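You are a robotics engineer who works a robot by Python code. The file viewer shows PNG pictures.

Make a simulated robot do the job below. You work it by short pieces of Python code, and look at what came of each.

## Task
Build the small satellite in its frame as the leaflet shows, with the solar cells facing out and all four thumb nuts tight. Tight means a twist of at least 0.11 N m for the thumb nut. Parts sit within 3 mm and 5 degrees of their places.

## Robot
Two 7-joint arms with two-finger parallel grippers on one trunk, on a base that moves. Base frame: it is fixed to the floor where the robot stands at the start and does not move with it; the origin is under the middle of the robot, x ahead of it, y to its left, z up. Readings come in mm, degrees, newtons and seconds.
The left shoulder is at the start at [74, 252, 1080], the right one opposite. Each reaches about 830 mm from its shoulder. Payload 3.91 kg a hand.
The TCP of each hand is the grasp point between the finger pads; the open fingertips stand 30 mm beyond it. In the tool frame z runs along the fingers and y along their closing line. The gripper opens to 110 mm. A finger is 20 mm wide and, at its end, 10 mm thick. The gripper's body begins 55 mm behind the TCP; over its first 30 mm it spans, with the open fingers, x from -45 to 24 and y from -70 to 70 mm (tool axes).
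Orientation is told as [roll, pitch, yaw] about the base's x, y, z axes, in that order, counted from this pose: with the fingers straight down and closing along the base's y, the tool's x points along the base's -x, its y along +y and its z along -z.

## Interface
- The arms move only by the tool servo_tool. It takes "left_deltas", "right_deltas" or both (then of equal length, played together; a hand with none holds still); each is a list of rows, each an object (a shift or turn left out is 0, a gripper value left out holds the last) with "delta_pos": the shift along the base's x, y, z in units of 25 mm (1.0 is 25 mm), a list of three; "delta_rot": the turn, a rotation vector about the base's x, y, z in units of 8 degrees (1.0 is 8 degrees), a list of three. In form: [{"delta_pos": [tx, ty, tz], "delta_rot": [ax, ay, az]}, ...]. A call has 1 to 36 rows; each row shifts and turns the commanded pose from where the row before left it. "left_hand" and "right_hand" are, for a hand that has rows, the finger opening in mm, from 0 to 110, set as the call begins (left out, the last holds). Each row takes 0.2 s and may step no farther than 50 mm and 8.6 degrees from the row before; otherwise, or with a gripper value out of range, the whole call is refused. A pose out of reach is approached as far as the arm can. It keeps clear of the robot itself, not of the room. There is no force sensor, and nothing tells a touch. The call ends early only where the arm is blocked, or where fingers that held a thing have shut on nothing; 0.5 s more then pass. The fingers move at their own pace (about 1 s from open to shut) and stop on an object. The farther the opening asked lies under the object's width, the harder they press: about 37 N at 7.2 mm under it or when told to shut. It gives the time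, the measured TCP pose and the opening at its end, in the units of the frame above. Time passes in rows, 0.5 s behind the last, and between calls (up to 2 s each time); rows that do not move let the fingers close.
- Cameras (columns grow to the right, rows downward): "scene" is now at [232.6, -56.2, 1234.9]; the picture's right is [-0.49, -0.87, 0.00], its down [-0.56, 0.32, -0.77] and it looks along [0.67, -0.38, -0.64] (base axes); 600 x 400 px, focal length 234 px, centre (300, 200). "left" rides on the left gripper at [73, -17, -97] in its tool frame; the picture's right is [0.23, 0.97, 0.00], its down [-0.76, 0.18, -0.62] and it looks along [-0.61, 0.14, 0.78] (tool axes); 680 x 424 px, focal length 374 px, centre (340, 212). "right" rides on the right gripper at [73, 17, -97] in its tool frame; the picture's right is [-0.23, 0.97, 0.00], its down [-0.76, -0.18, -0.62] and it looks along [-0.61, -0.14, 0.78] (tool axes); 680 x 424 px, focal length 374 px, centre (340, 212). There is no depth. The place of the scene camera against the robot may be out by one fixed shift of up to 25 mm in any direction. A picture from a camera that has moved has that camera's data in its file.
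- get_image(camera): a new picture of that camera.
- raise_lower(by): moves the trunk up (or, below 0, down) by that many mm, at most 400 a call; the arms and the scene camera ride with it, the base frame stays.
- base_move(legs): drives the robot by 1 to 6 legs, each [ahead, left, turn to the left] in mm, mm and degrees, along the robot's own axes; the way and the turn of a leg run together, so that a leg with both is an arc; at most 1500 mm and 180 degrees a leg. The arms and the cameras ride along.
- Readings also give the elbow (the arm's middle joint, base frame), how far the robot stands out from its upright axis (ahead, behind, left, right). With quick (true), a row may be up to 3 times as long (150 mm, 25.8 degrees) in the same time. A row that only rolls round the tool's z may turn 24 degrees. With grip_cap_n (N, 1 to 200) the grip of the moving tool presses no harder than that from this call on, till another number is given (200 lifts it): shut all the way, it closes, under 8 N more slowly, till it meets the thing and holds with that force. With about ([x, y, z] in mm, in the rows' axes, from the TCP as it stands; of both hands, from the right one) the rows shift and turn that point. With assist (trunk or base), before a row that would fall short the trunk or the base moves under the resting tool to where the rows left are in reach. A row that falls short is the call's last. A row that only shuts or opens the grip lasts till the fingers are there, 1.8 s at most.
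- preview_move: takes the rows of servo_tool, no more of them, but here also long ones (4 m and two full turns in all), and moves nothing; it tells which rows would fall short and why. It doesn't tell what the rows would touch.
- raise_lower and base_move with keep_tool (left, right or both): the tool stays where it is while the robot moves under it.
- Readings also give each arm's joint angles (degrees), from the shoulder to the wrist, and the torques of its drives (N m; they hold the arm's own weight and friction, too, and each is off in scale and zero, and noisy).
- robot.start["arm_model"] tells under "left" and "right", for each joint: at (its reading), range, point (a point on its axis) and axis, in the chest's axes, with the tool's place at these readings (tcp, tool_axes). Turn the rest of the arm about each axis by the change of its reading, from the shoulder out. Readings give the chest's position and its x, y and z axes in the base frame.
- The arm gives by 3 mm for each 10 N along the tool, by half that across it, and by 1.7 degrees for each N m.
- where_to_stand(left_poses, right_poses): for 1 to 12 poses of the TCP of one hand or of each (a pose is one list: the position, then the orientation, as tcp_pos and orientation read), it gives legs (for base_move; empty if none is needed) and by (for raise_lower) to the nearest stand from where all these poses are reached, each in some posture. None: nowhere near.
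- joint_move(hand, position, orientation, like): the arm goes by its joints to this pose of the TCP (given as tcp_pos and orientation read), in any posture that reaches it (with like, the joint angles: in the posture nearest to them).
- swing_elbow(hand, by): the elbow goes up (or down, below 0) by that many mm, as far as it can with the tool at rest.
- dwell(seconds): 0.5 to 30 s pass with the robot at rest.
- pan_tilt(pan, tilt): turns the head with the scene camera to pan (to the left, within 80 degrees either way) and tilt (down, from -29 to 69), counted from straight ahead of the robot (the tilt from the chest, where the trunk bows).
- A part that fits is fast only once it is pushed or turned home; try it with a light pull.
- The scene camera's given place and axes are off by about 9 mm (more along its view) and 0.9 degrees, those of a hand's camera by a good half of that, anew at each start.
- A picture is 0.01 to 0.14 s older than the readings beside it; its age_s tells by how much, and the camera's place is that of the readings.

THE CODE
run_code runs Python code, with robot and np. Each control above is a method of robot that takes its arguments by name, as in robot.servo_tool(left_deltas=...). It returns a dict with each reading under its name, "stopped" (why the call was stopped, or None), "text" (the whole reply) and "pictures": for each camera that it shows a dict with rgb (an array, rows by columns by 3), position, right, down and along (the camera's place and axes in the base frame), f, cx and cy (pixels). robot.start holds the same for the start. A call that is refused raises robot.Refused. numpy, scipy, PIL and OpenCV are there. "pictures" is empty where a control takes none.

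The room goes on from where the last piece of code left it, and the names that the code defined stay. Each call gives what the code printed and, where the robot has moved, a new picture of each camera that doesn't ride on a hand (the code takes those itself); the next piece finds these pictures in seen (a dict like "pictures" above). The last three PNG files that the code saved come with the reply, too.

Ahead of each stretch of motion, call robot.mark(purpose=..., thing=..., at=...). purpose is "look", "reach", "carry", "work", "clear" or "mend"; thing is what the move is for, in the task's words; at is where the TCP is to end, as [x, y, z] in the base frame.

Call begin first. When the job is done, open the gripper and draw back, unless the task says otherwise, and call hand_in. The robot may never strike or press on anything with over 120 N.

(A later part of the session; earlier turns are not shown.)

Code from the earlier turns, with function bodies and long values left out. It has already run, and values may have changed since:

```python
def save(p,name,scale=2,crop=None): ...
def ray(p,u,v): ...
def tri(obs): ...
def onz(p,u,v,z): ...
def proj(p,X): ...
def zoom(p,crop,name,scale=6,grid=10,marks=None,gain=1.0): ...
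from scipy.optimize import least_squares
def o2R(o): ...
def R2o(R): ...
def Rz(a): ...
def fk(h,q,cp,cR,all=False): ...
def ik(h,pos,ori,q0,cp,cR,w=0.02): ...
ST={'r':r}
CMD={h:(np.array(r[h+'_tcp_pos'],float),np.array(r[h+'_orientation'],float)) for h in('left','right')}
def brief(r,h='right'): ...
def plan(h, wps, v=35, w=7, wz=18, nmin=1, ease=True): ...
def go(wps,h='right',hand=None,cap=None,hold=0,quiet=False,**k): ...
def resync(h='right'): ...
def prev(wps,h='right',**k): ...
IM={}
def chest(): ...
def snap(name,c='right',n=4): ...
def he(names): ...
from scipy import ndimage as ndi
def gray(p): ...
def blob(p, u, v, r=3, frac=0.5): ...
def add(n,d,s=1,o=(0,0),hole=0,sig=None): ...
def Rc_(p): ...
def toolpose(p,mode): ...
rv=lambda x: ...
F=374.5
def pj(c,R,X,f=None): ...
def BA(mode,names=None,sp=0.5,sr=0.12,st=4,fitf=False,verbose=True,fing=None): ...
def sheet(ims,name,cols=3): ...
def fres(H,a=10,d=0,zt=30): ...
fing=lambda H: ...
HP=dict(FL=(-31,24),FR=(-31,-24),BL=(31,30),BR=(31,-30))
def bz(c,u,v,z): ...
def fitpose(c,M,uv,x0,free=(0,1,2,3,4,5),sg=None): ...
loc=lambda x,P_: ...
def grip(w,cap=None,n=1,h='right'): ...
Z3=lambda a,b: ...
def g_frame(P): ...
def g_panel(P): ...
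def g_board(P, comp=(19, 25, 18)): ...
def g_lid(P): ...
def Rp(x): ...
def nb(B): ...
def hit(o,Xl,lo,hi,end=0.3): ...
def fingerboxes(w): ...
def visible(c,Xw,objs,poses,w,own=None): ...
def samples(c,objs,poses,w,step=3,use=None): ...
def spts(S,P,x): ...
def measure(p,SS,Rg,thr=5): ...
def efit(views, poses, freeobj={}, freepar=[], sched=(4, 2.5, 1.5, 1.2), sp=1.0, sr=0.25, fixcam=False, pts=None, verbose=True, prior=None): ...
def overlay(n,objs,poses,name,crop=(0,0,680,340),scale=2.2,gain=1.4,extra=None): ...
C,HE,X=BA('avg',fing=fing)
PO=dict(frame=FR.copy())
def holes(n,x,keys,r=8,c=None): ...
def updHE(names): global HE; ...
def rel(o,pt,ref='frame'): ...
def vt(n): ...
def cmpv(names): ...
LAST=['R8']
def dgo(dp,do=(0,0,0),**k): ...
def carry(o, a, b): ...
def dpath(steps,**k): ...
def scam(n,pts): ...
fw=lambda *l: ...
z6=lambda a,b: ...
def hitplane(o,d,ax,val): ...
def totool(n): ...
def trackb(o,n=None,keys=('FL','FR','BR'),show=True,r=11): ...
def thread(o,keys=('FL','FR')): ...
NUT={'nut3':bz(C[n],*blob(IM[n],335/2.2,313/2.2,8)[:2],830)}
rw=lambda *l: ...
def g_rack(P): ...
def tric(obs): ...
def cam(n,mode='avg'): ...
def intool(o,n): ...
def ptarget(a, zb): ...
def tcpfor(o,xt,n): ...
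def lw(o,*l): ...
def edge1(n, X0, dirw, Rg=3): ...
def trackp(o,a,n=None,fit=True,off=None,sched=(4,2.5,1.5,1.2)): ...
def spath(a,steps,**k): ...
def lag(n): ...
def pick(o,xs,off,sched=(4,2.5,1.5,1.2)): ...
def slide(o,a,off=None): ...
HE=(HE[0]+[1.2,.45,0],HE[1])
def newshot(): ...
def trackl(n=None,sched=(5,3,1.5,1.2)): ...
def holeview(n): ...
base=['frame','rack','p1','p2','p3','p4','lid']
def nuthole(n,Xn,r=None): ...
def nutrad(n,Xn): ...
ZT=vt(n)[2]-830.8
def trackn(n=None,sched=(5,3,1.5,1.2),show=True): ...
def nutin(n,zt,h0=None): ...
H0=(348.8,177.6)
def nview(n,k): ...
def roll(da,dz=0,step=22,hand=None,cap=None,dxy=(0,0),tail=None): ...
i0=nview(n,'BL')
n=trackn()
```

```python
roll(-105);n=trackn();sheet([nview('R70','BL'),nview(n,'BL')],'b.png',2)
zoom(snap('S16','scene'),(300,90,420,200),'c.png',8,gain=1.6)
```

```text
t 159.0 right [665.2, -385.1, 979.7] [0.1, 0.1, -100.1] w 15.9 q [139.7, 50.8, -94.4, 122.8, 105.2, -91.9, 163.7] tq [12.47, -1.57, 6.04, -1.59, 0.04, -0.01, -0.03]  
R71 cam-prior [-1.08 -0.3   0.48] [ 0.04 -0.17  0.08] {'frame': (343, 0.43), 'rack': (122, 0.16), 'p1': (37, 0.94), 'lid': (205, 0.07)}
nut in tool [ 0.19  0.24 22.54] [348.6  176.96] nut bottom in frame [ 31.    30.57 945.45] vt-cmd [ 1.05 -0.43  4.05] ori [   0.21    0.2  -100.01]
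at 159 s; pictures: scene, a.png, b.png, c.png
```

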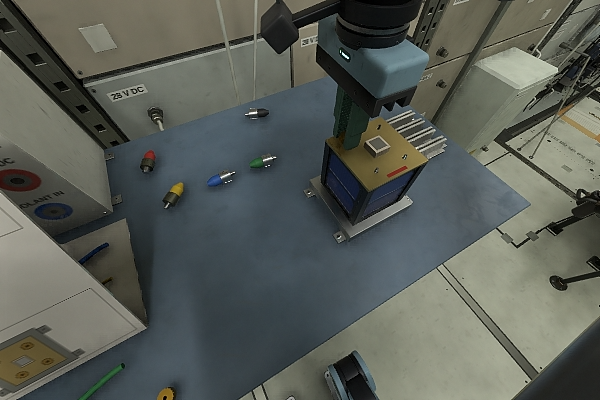

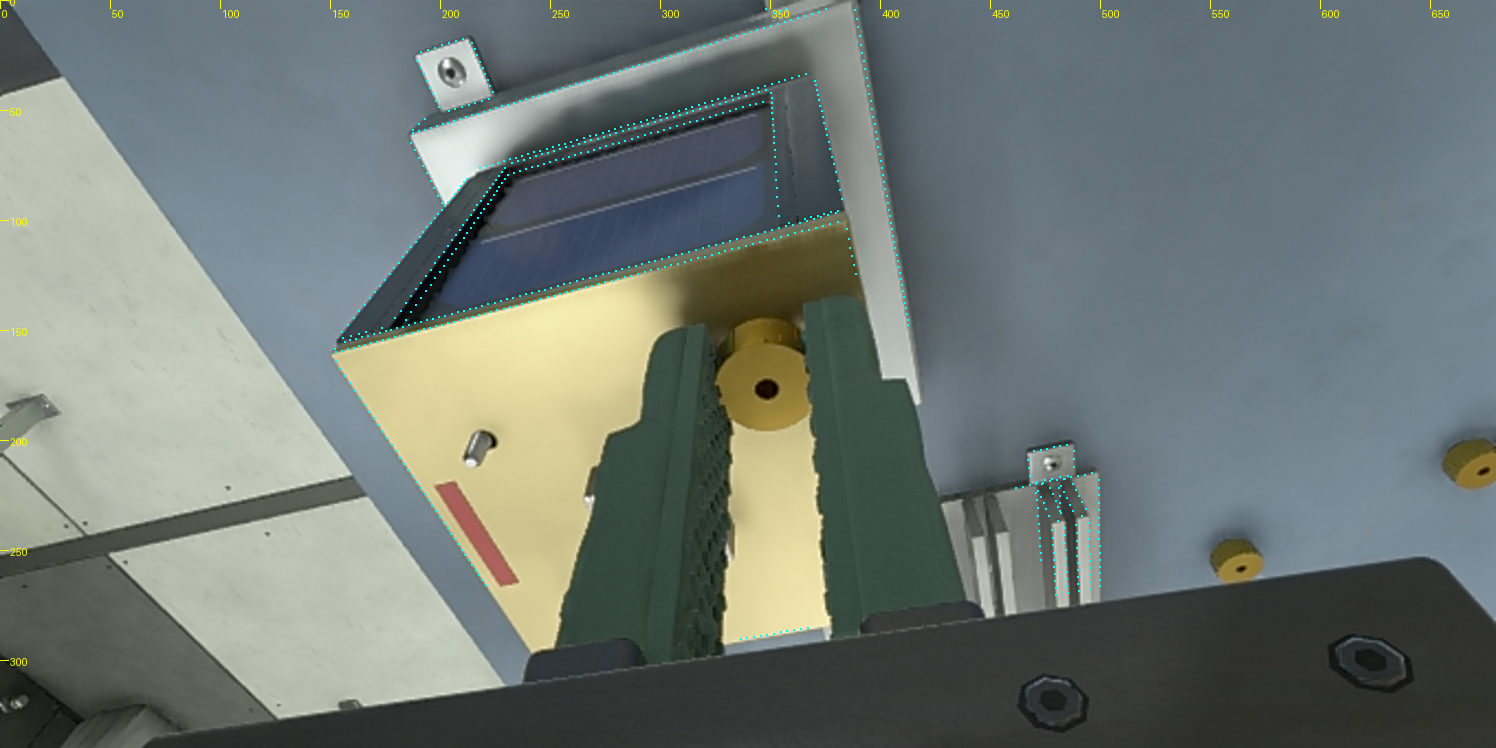

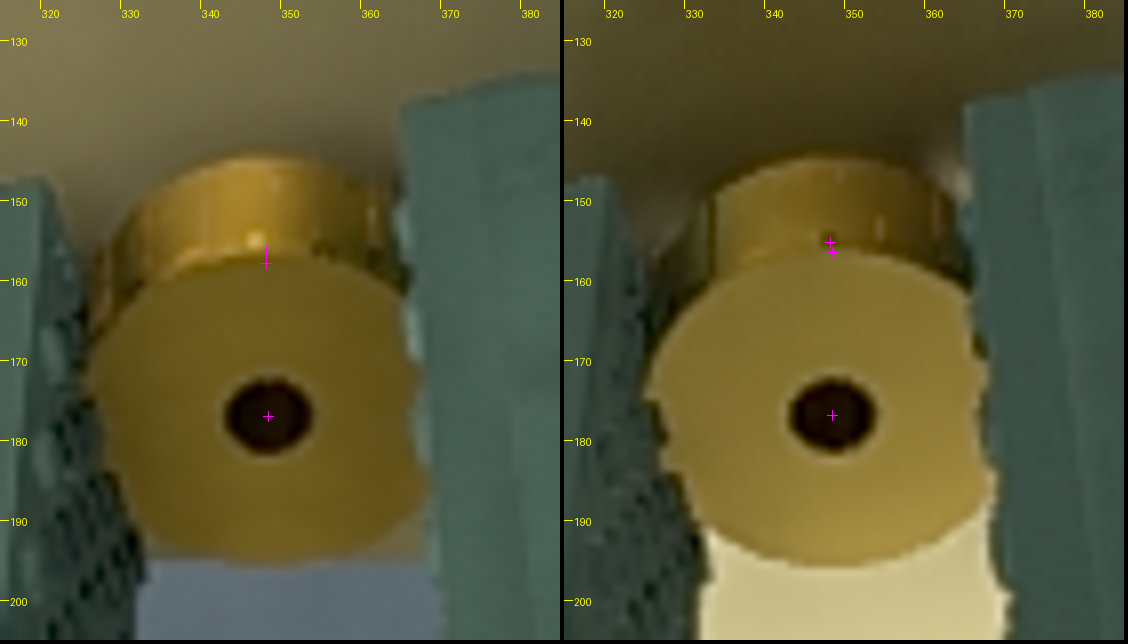

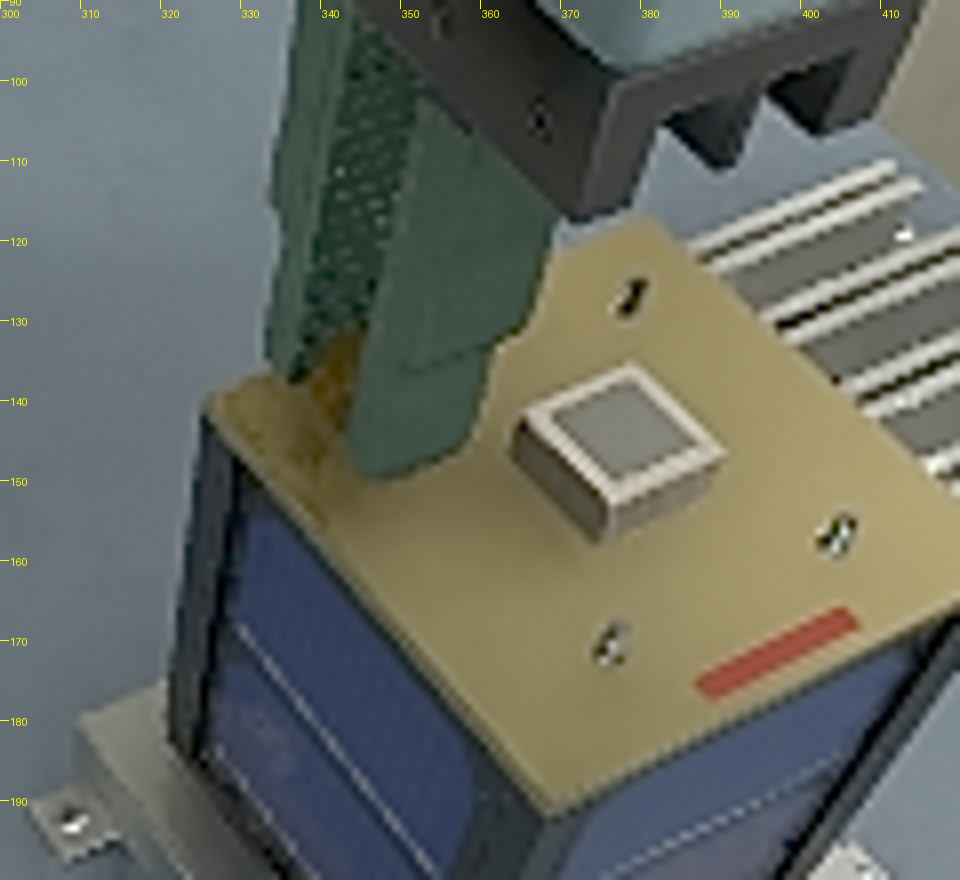

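```python
def stroke(da,hand,cap=None,step=23.3,pre=None,post=None):
    rows=[{'delta_pos':[0,0,0]}] if hand is not None else [];d=np.zeros(3)
    if pre is not None: rows.append({'delta_pos':(np.array(pre)/25).tolist()});d+=pre
    k=max(1,int(np.ceil(abs(da)/step)));rows+=[{'delta_rot':[0,0,da/k/8]}]*k
    if post is not None: rows.append({'delta_pos':(np.array(post)/25).tolist()});d+=post
    a=dict(right_deltas=rows)
    if hand is not None:a['right_hand']=hand
    if cap is not None:a['grip_cap_n']=cap
    r=robot.servo_tool(**a);ST['r']=r;p,o=CMD['right'];CMD['right']=(p+d,o+[0,0,da]);brief(r)
    if r['stopped']: print(r['text']);raise RuntimeError('stopped')
    return r
def nutz(k,n=None,z0=957):
    if n is None:
        n=newshot();C[n]=cam(n);efit({n:base},PO,sp=.8,sr=.06,sched=(5,3,1.5,1.2),verbose=False);LAST[0]=n
    u=pj(*C[n],fw(*HP[k],z0));g=ndi.gaussian_filter(np.asarray(IM[n]['rgb'],float)[...,:2].sum(2),2.5);i=u.astype(int);sub=g[i[1]-7:i[1]+8,i[0]-5:i[0]+6];a,b=np.unravel_index(sub.argmin(),sub.shape)
    h=blob(IM[n],i[0]-5+b+.5,i[1]-7+a+.5,8,.4)[:2]
    s=least_squares(lambda z:pj(*C[n],fw(*HP[k],z[0]))-h,[z0]);print(n,'nut top z',s.x.round(2),'res',s.fun.round(1),'hole',np.round(h,2),'vt',vt(n).round(2))
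    return zoom(IM[n],(315,125,385,205),None,7,gain=1.4,marks=[h])
i0=nutz('BL','R71')
stroke(325,24);i1=nutz('BL')
stroke(-325,0);i2=nutz('BL');sheet([i0,i1,i2],'a.png')
```

```text
R71 nut top z [957.67] res [ 0.4 -0. ] hole [348.6  176.95] vt [ 666.56 -386.88  980.99    0.21    0.2  -100.01]
t 162.7 right [667.1, -386.5, 978.3] [0.0, -0.1, -135.1] w 23.9 q [123.5, 49.9, -76.3, 122.7, 100.0, -102.3, -159.1] tq [14.22, 0.28, 7.14, -1.41, 0.05, -0.04, -0.04]  
R72 nut top z [957.12] res [ 0.1 -0. ] hole [348.35 178.53] vt [ 667.02 -386.88  979.3     0.14   -0.11 -134.99]
t 166.6 right [665.7, -386.9, 977.7] [-0.3, 0.1, -100.1] w 15.6 q [140.3, 50.7, -95.5, 122.7, 105.4, -91.3, 163.5] tq [14.05, -1.38, 7.58, -2.05, -0.09, 0.06, -0.01]  
R73 nut top z [957.03] res [ 0.3 -0. ] hole [348.54 178.56] vt [ 666.7  -387.04  979.03   -0.07    0.18  -99.86]
at 167 s; pictures: scene, a.png
```

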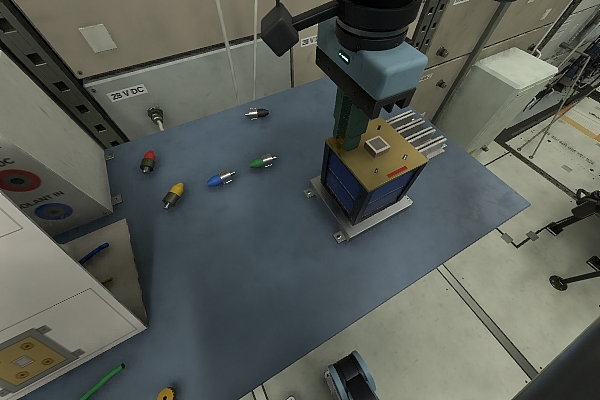

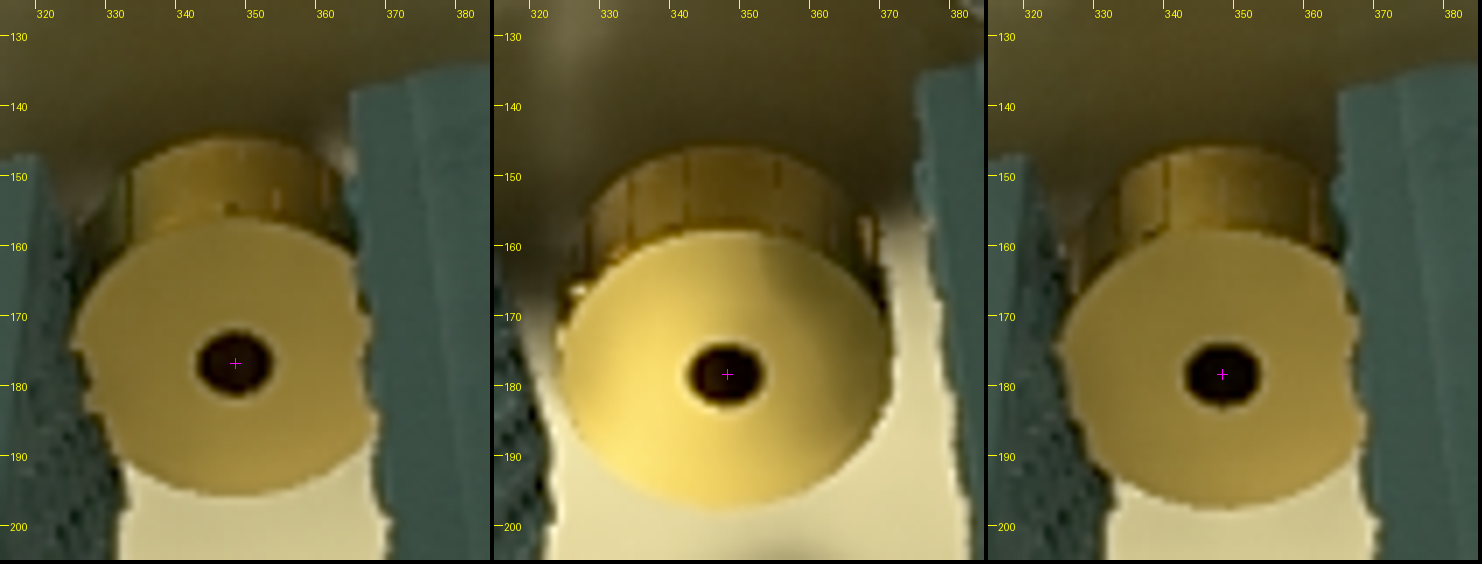

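```python
def t7(): return ST['r']['right_joint torques'][6]
I=[]
for i in range(2):
    stroke(325,24,post=[0,0,-.4]);I.append(nutz('BL',z0=956.5))
    stroke(-325,0);I.append(nutz('BL',z0=956))
    if t7()>0.06: break
sheet(I,'a.png',2)
```

```text
t 170.5 right [665.7, -386.8, 977.4] [0.0, 0.0, -134.9] w 23.8 q [123.6, 49.9, -75.8, 122.8, 100.3, -102.5, -159.1] tq [13.32, 0.8, 6.49, -0.73, -0.1, 0.11, -0.05]  
R74 nut top z [956.59] res [ 0. -0.] hole [349.56 178.83] vt [ 666.67 -386.65  978.4     0.06    0.06 -134.9 ]
t 174.4 right [665.6, -386.9, 977.7] [0.0, -0.1, -100.2] w 16.0 q [140.3, 50.6, -95.3, 122.8, 105.2, -91.5, 163.7] tq [13.53, -1.62, 6.99, -1.54, -0.07, 0.07, -0.05]  
R75 nut top z [956.45] res [ 0.4 -0. ] hole [348.51 177.59] vt [ 666.58 -387.02  978.97    0.15   -0.06  -99.89]
t 178.2 right [665.7, -387.3, 978.1] [0.2, 0.0, -135.0] w 23.7 q [124.3, 49.9, -75.8, 122.7, 100.6, -102.8, -158.9] tq [13.29, 0.07, 6.37, -1.06, -0.15, 0.08, -0.1]  
R76 nut top z [955.85] res [ 0.1 -0. ] hole [348.27 176.4 ] vt [ 666.68 -387.09  978.99    0.25    0.01 -134.96]
t 182.1 right [665.6, -387.2, 977.3] [0.0, 0.0, -99.8] w 15.8 q [139.6, 50.8, -94.4, 122.8, 105.1, -92.0, 163.4] tq [12.96, -1.82, 7.35, -1.89, 0.04, -0.05, -0.17]  
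R77 nut top z [955.81] res [ 0.4 -0. ] hole [348.39 176.84] vt [ 666.57 -387.3   978.56    0.03    0.15  -99.81]
at 182 s; pictures: scene, a.png
```

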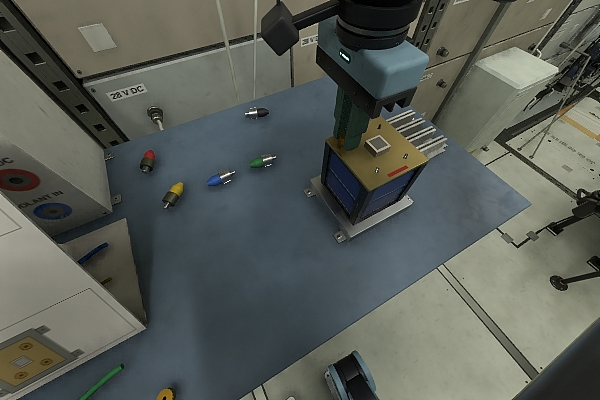

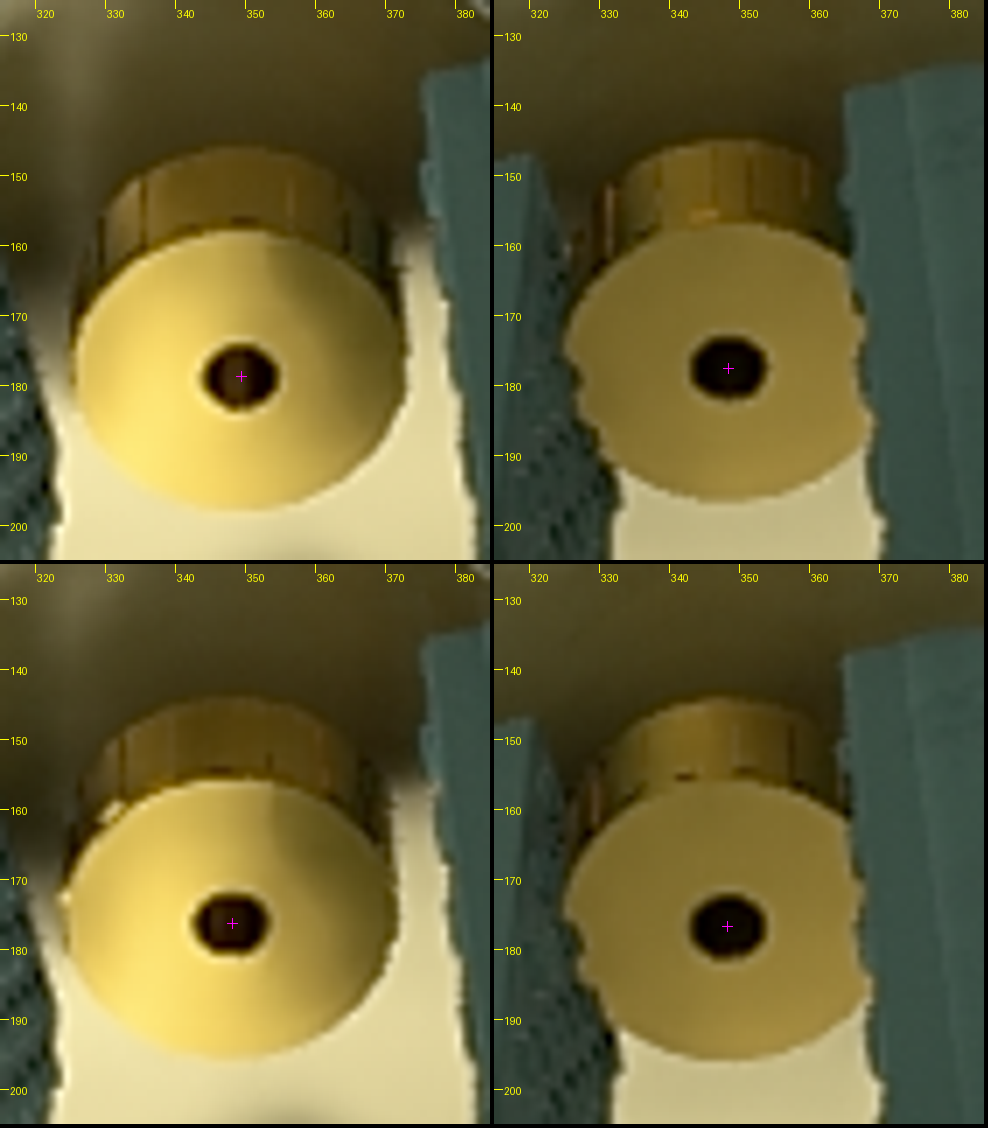

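```python
I=[]
stroke(325,24,post=[0,0,-.8]);I.append(nutz('BL',z0=955.5))
stroke(-325,0);I.append(nutz('BL',z0=955))
sheet(I,'a.png',2)
```

```text
t 185.8 right [666.8, -386.2, 976.7] [-0.1, 0.0, -134.9] w 23.8 q [123.7, 49.9, -76.2, 122.9, 100.1, -102.2, -159.1] tq [13.44, 0.6, 6.46, -0.81, -0.05, 0.05, -0.07]  
R78 nut top z [954.4] res [-1.  0.] hole [349.77 177.35] vt [ 667.3  -386.57  977.94    0.     -0.18 -134.88]
t 189.7 right [667.0, -386.5, 976.2] [-0.2, 0.1, -99.9] w 16.9 q [138.0, 50.8, -93.7, 122.8, 104.4, -92.2, 163.5] tq [13.92, -0.65, 6.97, -1.38, -0.01, -0.09, 0.04]  
R79 nut top z [955.5] res [-1.8 -0. ] hole [348.39 177.68] vt [ 667.69 -387.08  978.54   -0.3     0.1   -99.69]
at 190 s; pictures: scene, a.png
```

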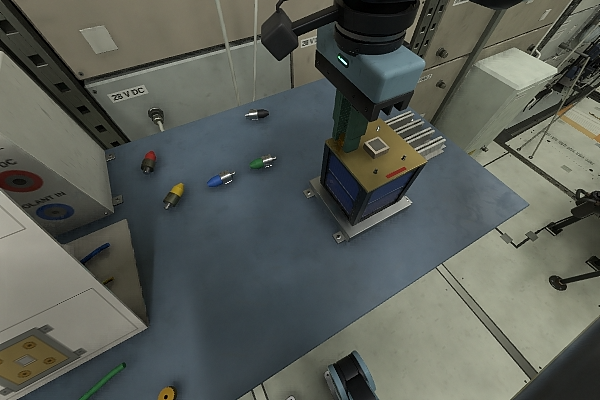

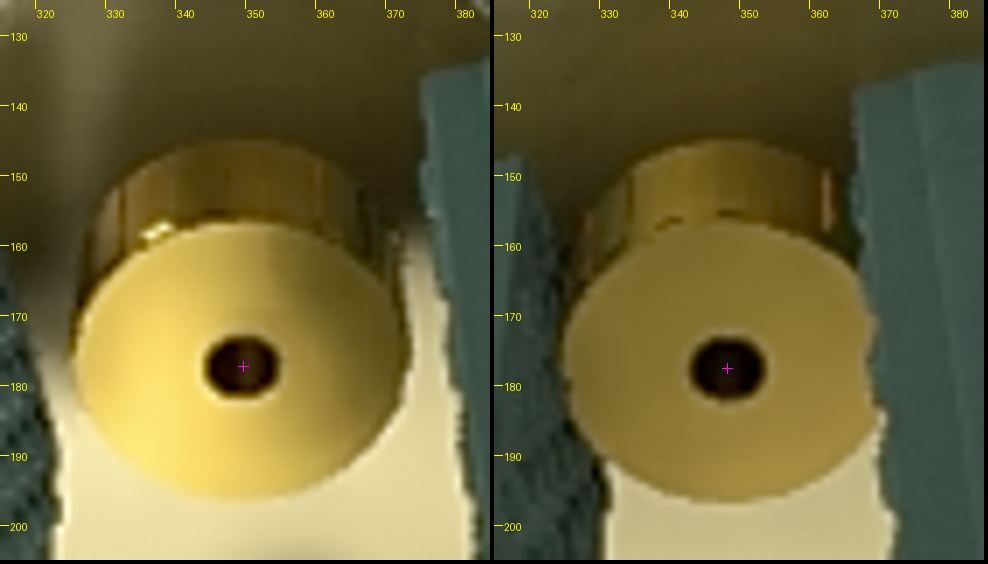

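```python
def tq(k=2):
    T_=[t7()]
    for i in range(k):
        r=robot.dwell(seconds=0.5);ST['r']=r;T_.append(t7())
    print('t7',T_,'mean twist',round(np.mean(T_)+0.085,3),'w',r['right_width']);return np.mean(T_)+.085
tq(2)
efit({'R78':base,'R79':base},PO,dict(lid=(0,1,5)),sp=.8,sr=.06);print(rel('lid',(0,0,0)))
nutz('BL','R78',955);nutz('BL','R79',955);overlay('R79',base,PO,'a.png');
```

```text
t7 [0.04, -0.14, -0.17] mean twist -0.005 w 16.7
R78 cam-prior [-1.91  0.93  0.61] [-0.19 -0.13  0.03] {'frame': (547, 0.38), 'rack': (886, 0.18), 'p1': (32, 0.48), 'p3': (30, 0.88), 'lid': (194, 0.28)}
R79 cam-prior [-0.63 -0.09  1.13] [-0.01 -0.07  0.1 ] {'frame': (342, 0.33), 'rack': (108, 0.24), 'p1': (38, 0.46), 'lid': (198, 0.07)}
lid [ 632.7  -412.96  942.      0.      0.     -7.81]
[  0.63  -0.19 942.     0.     0.     0.02]
R78 nut top z [954.7] res [ 0.1 -0. ] hole [349.77 177.35] vt [ 666.65 -386.47  977.57    0.19   -0.1  -134.83]
R79 nut top z [955.04] res [-1.7  0. ] hole [348.39 177.68] vt [ 667.58 -387.16  977.93   -0.19    0.12  -99.77]
at 191 s; pictures: scene, a.png
```

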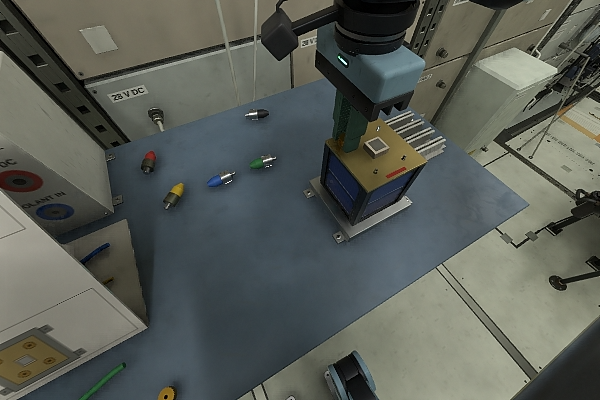

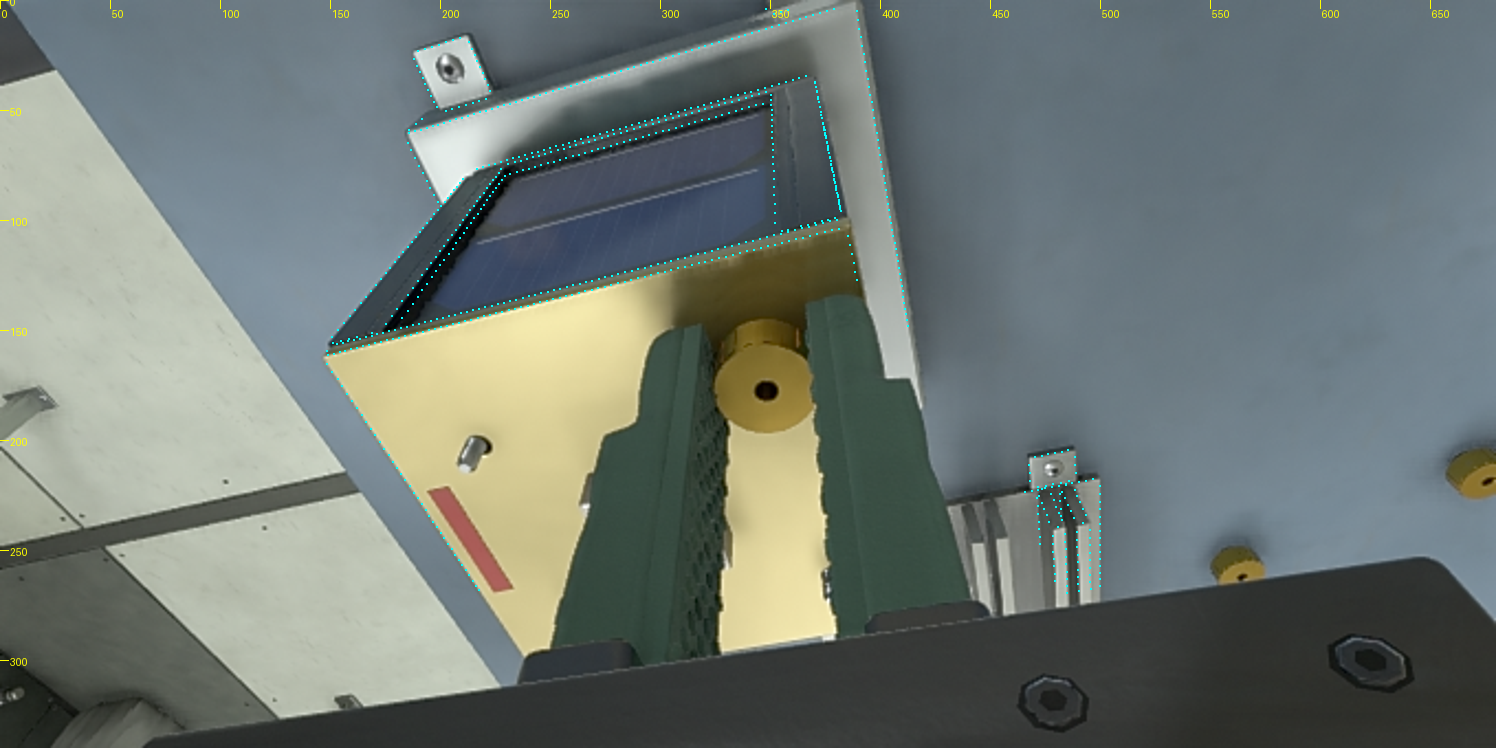

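```python
def unwrap(n,k=None,zt=955):
    # the nut's side, unrolled by angle about its axis in the tool frame
    v=vt(n);zt_=v[2]-zt;t,h=nutin(n,zt_);A=np.radians(np.arange(-50,75,.25));Zs=np.arange(1.5,7.6,.25)
    Pp=np.stack([t[0]+9.1*np.cos(A)[None]+0*Zs[:,None],t[1]+9.1*np.sin(A)[None]+0*Zs[:,None],zt_+Zs[:,None]+0*A[None]],-1)
    Qq=pj(HE[0],HE[1],Pp);g=ndi.map_coordinates(gray(IM[n]),[Qq[...,1]-.5,Qq[...,0]-.5],order=3).mean(0)
    g=np.log(g+5);return g-ndi.gaussian_filter1d(g,14)
def knurl(ns,name='b.png'):
    import matplotlib;matplotlib.use('Agg');import matplotlib.pyplot as plt
    plt.figure(figsize=(12,4))
    for i,m in enumerate(ns):plt.plot(np.arange(-50,75,.25),unwrap(m)+i*.3,label=m)
    plt.legend();plt.grid();plt.savefig(name);plt.close()
def kshift(a,b,m=12):
    x,y=unwrap(a)[40:-100],unwrap(b);c=[np.corrcoef(x,y[40+s:40+s+len(x)])[0,1] for s in range(-40,4*m+1)];s=int(np.argmax(c));print('knurl shift',(s-40)/4,'corr',round(c[s],2),'corr at 0',round(c[40],2));return (s-40)/4
i0=nutz('BL',z0=955);a=LAST[0]
stroke(-5,None);i1=nutz('BL',z0=955);kshift(a,LAST[0]);sheet([i0,i1],'a.png',2)
```

```text
R80 nut top z [955.03] res [-1.7  0. ] hole [348.38 177.63] vt [ 667.58 -387.18  977.92   -0.19    0.1   -99.88]
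t 191.2 right [667.0, -386.5, 976.2] [-0.2, 0.0, -104.9] w 16.4 q [138.1, 50.8, -93.8, 122.8, 104.4, -92.1, 168.6] tq [13.88, -1.09, 6.78, -1.3, 0.02, 0.01, -0.03]  
R81 nut top z [954.99] res [-0.6  0. ] hole [348.39 177.66] vt [ 667.08 -387.22  977.54   -0.07    0.08 -104.97]
knurl shift 0.0 corr 0.37 corr at 0 0.37
at 191 s; pictures: scene, a.png
```

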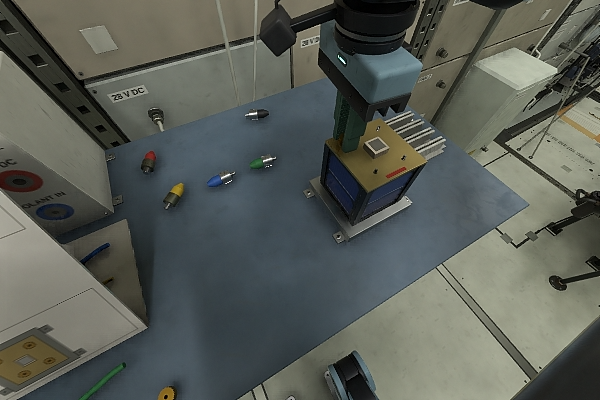

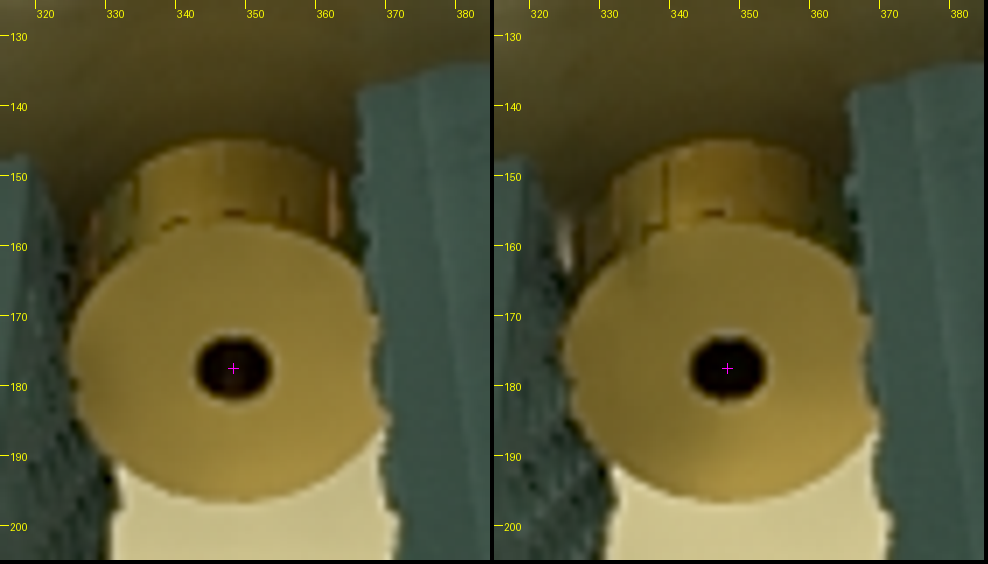

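```python
stroke(38,21);i0=nutz('BL',z0=955)
stroke(-10,0,cap=28,step=5);i1=nutz('BL',z0=955);tq(1);sheet([i0,i1],'a.png',2)
```

```text
t 192.5 right [667.0, -386.3, 976.8] [-0.1, 0.1, -66.9] w 21.3 q [137.2, 50.8, -91.9, 122.8, 104.3, -93.4, 130.9] tq [12.95, -0.62, 7.24, -2.19, -0.12, 0.03, -0.12]  
R82 nut top z [954.85] res [ 0.3 -0. ] hole [347.78 177.06] vt [ 666.89 -387.21  977.69    0.07    0.01  -66.94]
t 193.8 right [666.8, -386.3, 976.9] [-0.2, 0.2, -76.4] w 15.6 q [137.4, 50.8, -92.1, 122.8, 104.3, -93.2, 140.5] tq [14.39, -0.7, 6.95, -1.57, 0.0, 0.04, 0.17]  
R83 nut top z [954.89] res [-0.1  0. ] hole [348.55 177.05] vt [ 666.85 -387.46  977.42   -0.16    0.18  -76.53]
t7 [0.17, 0.08] mean twist 0.21 w 15.5
at 194 s; pictures: scene, a.png
```

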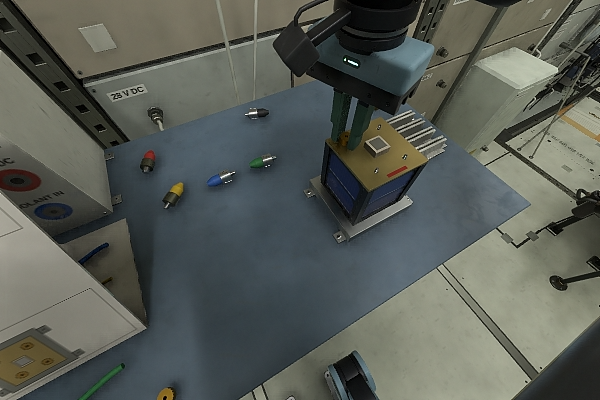

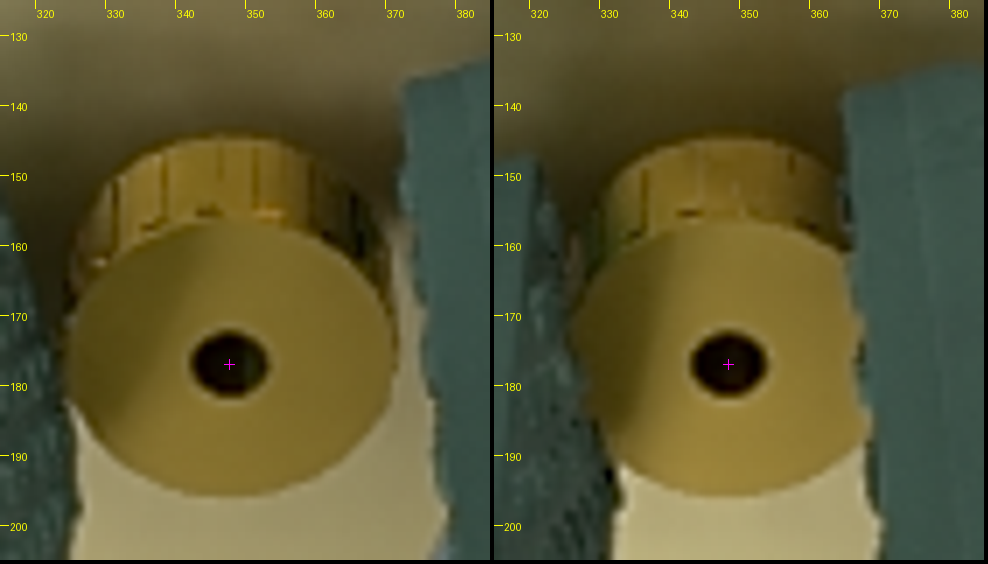

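```python
NUT['nut3']=np.array([873.4,-602.,830.8])
def tonut(k,yaw,mid):
    p,o=CMD['right'];on=[0,0,yaw];gn=np.r_[NUT[k][:2]-[1.5,-.5],852.2];f=lambda t:[0,0,o[2]+t*(yaw-o[2])]
    W=[(p+[0,0,22],f(0)),(mid,f(.5)),(gn+(p-gn)*[.06,.06,0]+[0,0,85],f(.88)),(gn+[0,0,28],on)]
    assert 'every row' in prev(W+[(gn,on)],v=25)['text']
    robot.mark(purpose='clear',thing='thumb nut',at=(p+[0,0,22]).tolist())
    grip(21);go([(p+[0,0,12],o)],v=6)
    robot.mark(purpose='reach',thing='thumb nut',at=gn.tolist())
    go(W,v=25,hand=34)
    n=newshot();C[n]=cam(n);LAST[0]=n
    x=bz(C[n],*nuthole(n,NUT[k],7),830.8);d=x[:2]-vt(n)[:2];print('nut',x.round(2),'off',d.round(2),'rad',nutrad(n,x));cmpv([n])
    zoom(IM[n],(0,0,680,340),'a.png',2.2,grid=0,marks=[pj(*C[n],x)]);return d
d=tonut('nut3',70,[770,-490,1010])
```

```text
27 rows: every row is in reach
t 194.9 right [666.9, -386.4, 977.0] [-0.1, 0.1, -76.8] w 20.4 q [137.4, 50.8, -92.1, 122.8, 104.4, -93.2, 140.8] tq [13.64, -1.39, 7.18, -1.66, -0.03, -0.02, -0.02]  
t 195.8 right [666.0, -386.9, 989.5] [-0.1, 0.1, -76.8] w 20.4 q [139.5, 50.6, -92.7, 122.2, 106.0, -93.5, 140.4] tq [13.64, -1.92, 6.61, -2.01, 0.13, -0.09, -0.14]  
t 201.3 right [871.2, -602.0, 882.1] [-0.3, -0.1, 70.1] w 33.6 q [120.4, 39.9, -90.2, 54.9, 89.9, -88.8, -63.3] tq [19.35, 0.59, 5.62, -0.15, -0.03, 0.09, 0.0]  
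nut [ 873.77 -602.57  830.8 ] off [ 1.24 -0.17] rad 8.999999999999979
R84 [ 872.53 -602.4   882.82   -0.26   -0.12   70.08] ('tcp', array([-1.33,  0.4 , -0.72, -0.04,  0.02,  0.02])) ('cam', array([-1.27, -0.1 ,  0.12,  0.04, -0.02, -0.02])) ('cmd', array([-0.63,  0.9 , -2.62,  0.26,  0.12, -0.08]))
at 201 s; pictures: scene, a.png
```

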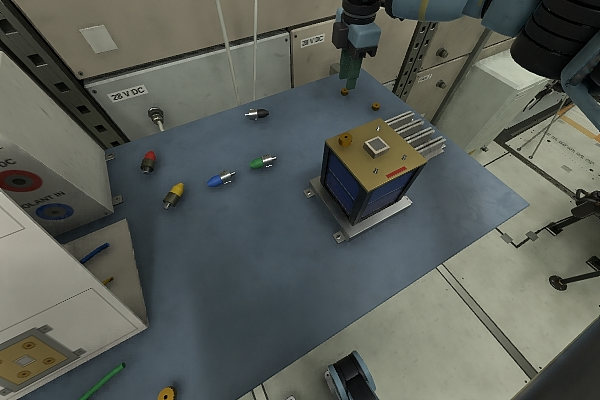

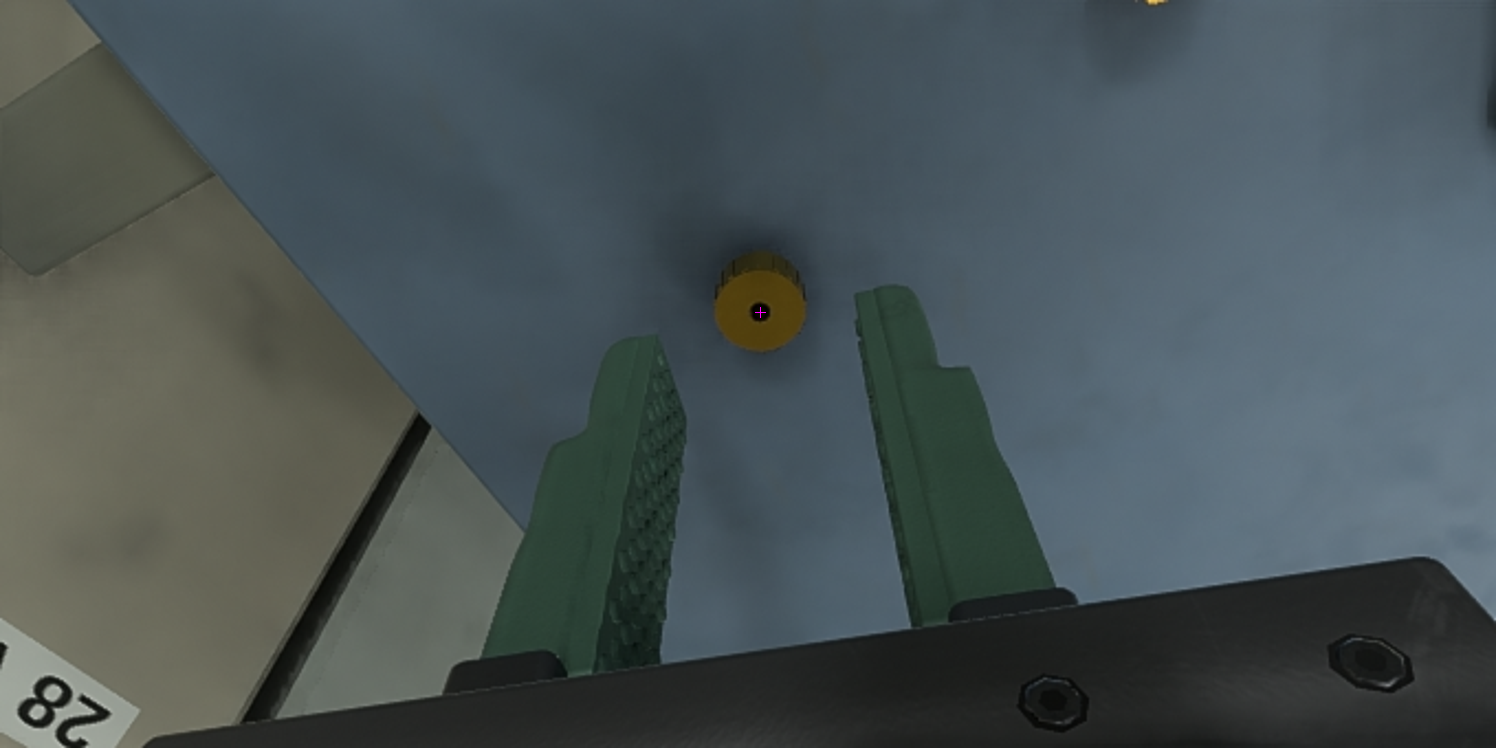

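```python
def fetch(d,k,yaw,mid,zc=853):
    global ZT,H0
    p,o=CMD['right']
    go([([p[0]+d[0]*.75,p[1]+d[1]*.75,zc],o)],v=9)
    r=grip(0,cap=18,n=2);assert 14.5<r['right_width']<20
    n=newshot();C[n]=cam(n);v=vt(n);ZT=v[2]-830.8;H0=pj(HE[0],HE[1],np.array([0,.3,ZT]));t,H0=nutin(n,ZT);print(t,H0)
    tp=fw(*HP[k],950+4+13+ZT)-[1.0,-.5,2.1]-o2R([0,0,yaw])@np.r_[t[:2],0];p,o=CMD['right'];o1=[0,0,yaw];f=lambda t:[0,0,o[2]+t*(yaw-o[2])]
    W=[(p+[0,0,35],f(.05)),(mid,f(.55)),(tp+(p-tp)*[.08,.08,0]+[0,0,18],f(.93)),(tp,o1)]
    assert 'every row' in prev(W,v=25)['text']
    robot.mark(purpose='carry',thing='thumb nut',at=(tp-[0,0,10]).tolist())
    go(W,v=25)
    n=trackn();nview(n,k).save('b.png');return n
efit({'R82':base,'R83':base,'R81':base},PO,dict(lid=(0,1,5)),sp=.8,sr=.06);print(rel('lid',(0,0,0)))
n=fetch(d,'BR',220,[790,-540,985])
```

```text
R82 cam-prior [-1.55 -0.49  0.26] [ 0.04 -0.14  0.02] {'frame': (293, 0.51), 'rack': (72, 0.2), 'p1': (40, 0.5), 'lid': (346, 0.15)}
R83 cam-prior [-1.48 -0.09  0.43] [ 0.01 -0.02  0.05] {'frame': (328, 0.41), 'rack': (3, 0.78), 'p1': (34, 0.54), 'lid': (296, 0.09)}
R81 cam-prior [-1.41  0.07  0.55] [ 0.02 -0.15  0.02] {'frame': (433, 0.43), 'rack': (171, 0.16), 'p1': (40, 0.6), 'p3': (4, 1.14), 'lid': (214, 0.09)}
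lid [ 632.59 -412.9   942.      0.      0.     -7.66]
[  0.51  -0.14 942.     0.     0.     0.17]
t 202.6 right [872.7, -602.1, 853.8] [-0.4, -0.2, 69.9] w 33.6 q [117.6, 39.3, -90.0, 53.9, 89.0, -86.3, -63.5] tq [19.5, 0.69, 6.24, -0.26, -0.05, 0.07, -0.07]  
t 203.9 right [872.2, -602.2, 855.5] [0.1, -0.3, 70.0] w 15.6 q [117.5, 39.0, -89.8, 53.0, 89.2, -86.7, -64.1] tq [19.32, 1.58, 5.87, 0.17, -0.04, -0.03, -0.09]  
[-0.59  0.04 25.4 ] [348.47 174.68]
22 rows: every row is in reach
t 208.8 right [657.9, -445.8, 992.1] [-0.3, 0.1, -140.2] w 15.6 q [130.2, 59.9, -81.1, 122.2, 103.3, -101.4, -164.2] tq [12.26, -1.15, 7.54, -1.8, 0.02, -0.1, -0.08]  
R86 cam-prior [-1.23  1.05  0.03] [-0.21 -0.13  0.08] {'frame': (170, 0.37), 'rack': (1123, 0.19), 'p3': (23, 0.47), 'lid': (344, 0.27)}
nut in tool [-0.57  0.06 25.4 ] [348.51 174.63] nut bottom in frame [ 31.02 -29.52 954.6 ] vt-cmd [ 1.11 -0.07  2.7 ] ori [  -0.11   -0.01 -140.08]
at 209 s; pictures: scene, a.png, b.png
```

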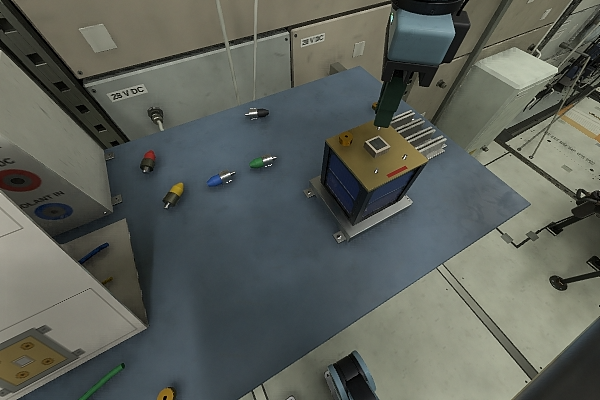

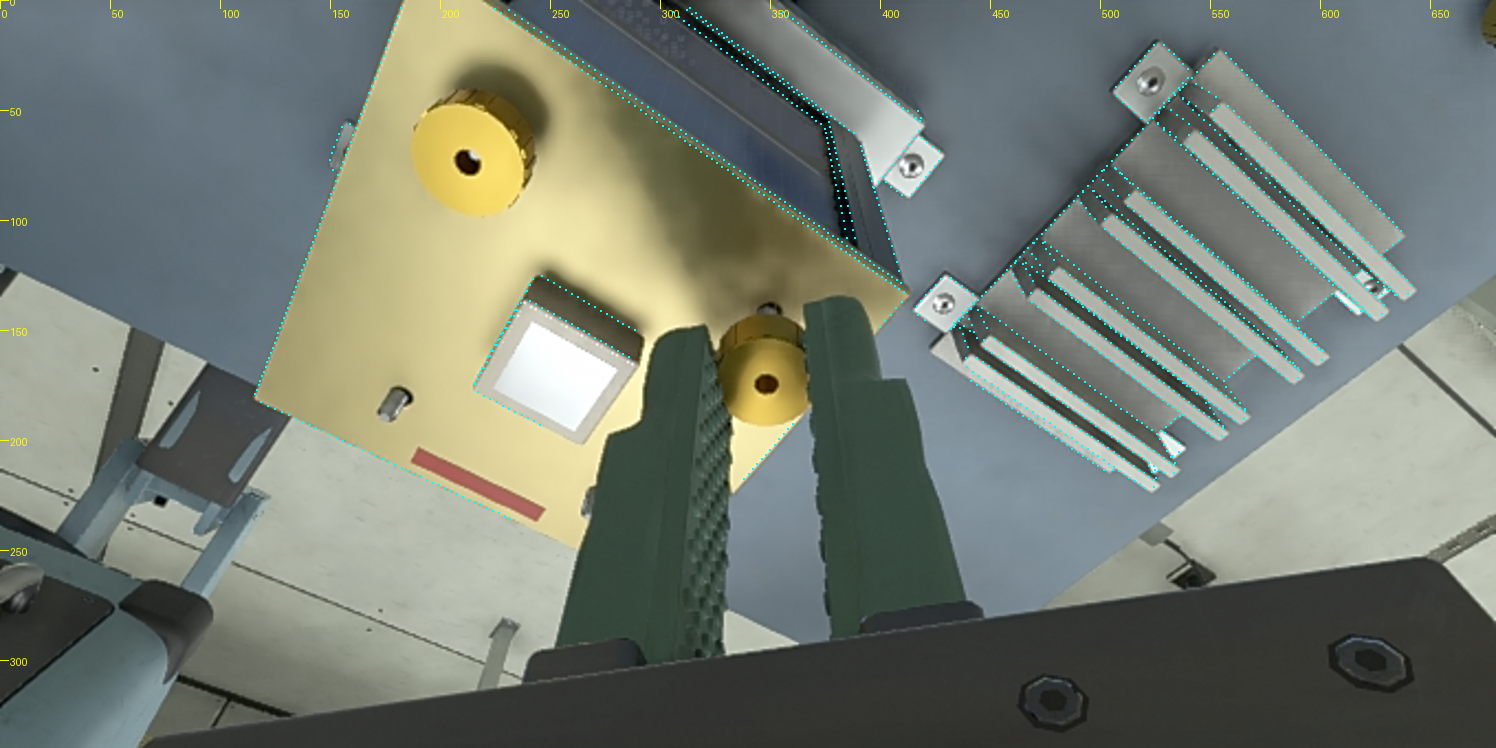

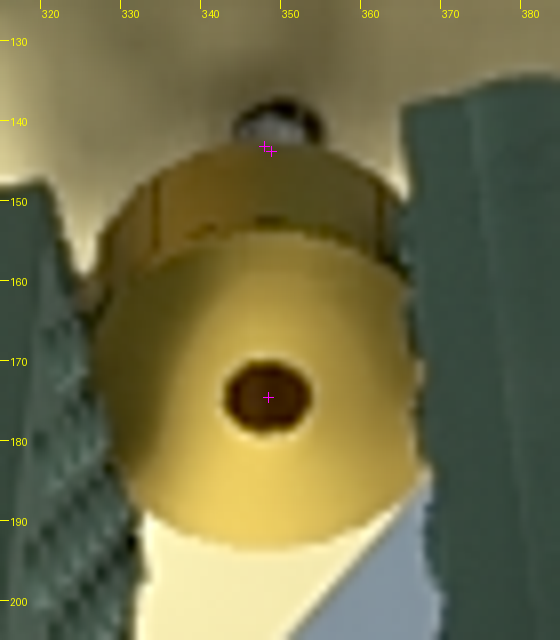

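```python
dpath([(-.1,-.35,-3.5),(0,0,-7.5)],v=1.8,ease=False);n=trackn();nview(n,'BR').save('b.png');nutz('BR',n,958);
```

```text
t 210.4 right [657.5, -446.2, 981.3] [-0.2, 0.0, -140.3] w 15.6 q [129.0, 60.3, -81.6, 122.9, 101.8, -100.5, -164.1] tq [11.57, -0.97, 6.74, -1.49, -0.09, 0.1, -0.14]  
R87 cam-prior [-1.12  1.38  0.52] [-0.19 -0.25  0.13] {'frame': (177, 0.33), 'rack': (1152, 0.18), 'p3': (14, 0.47), 'lid': (351, 0.44)}
nut in tool [-0.5   0.05 25.4 ] [348.44 174.48] nut bottom in frame [ 30.49 -29.97 943.97] vt-cmd [ 0.51 -0.09  3.07] ori [   0.09    0.03 -140.09]
R87 nut top z [957.6] res [ 0.9 -0. ] hole [348.44 174.48] vt [ 658.52 -446.14  982.37    0.09    0.03 -140.09]
at 210 s; pictures: scene, a.png, b.png
```

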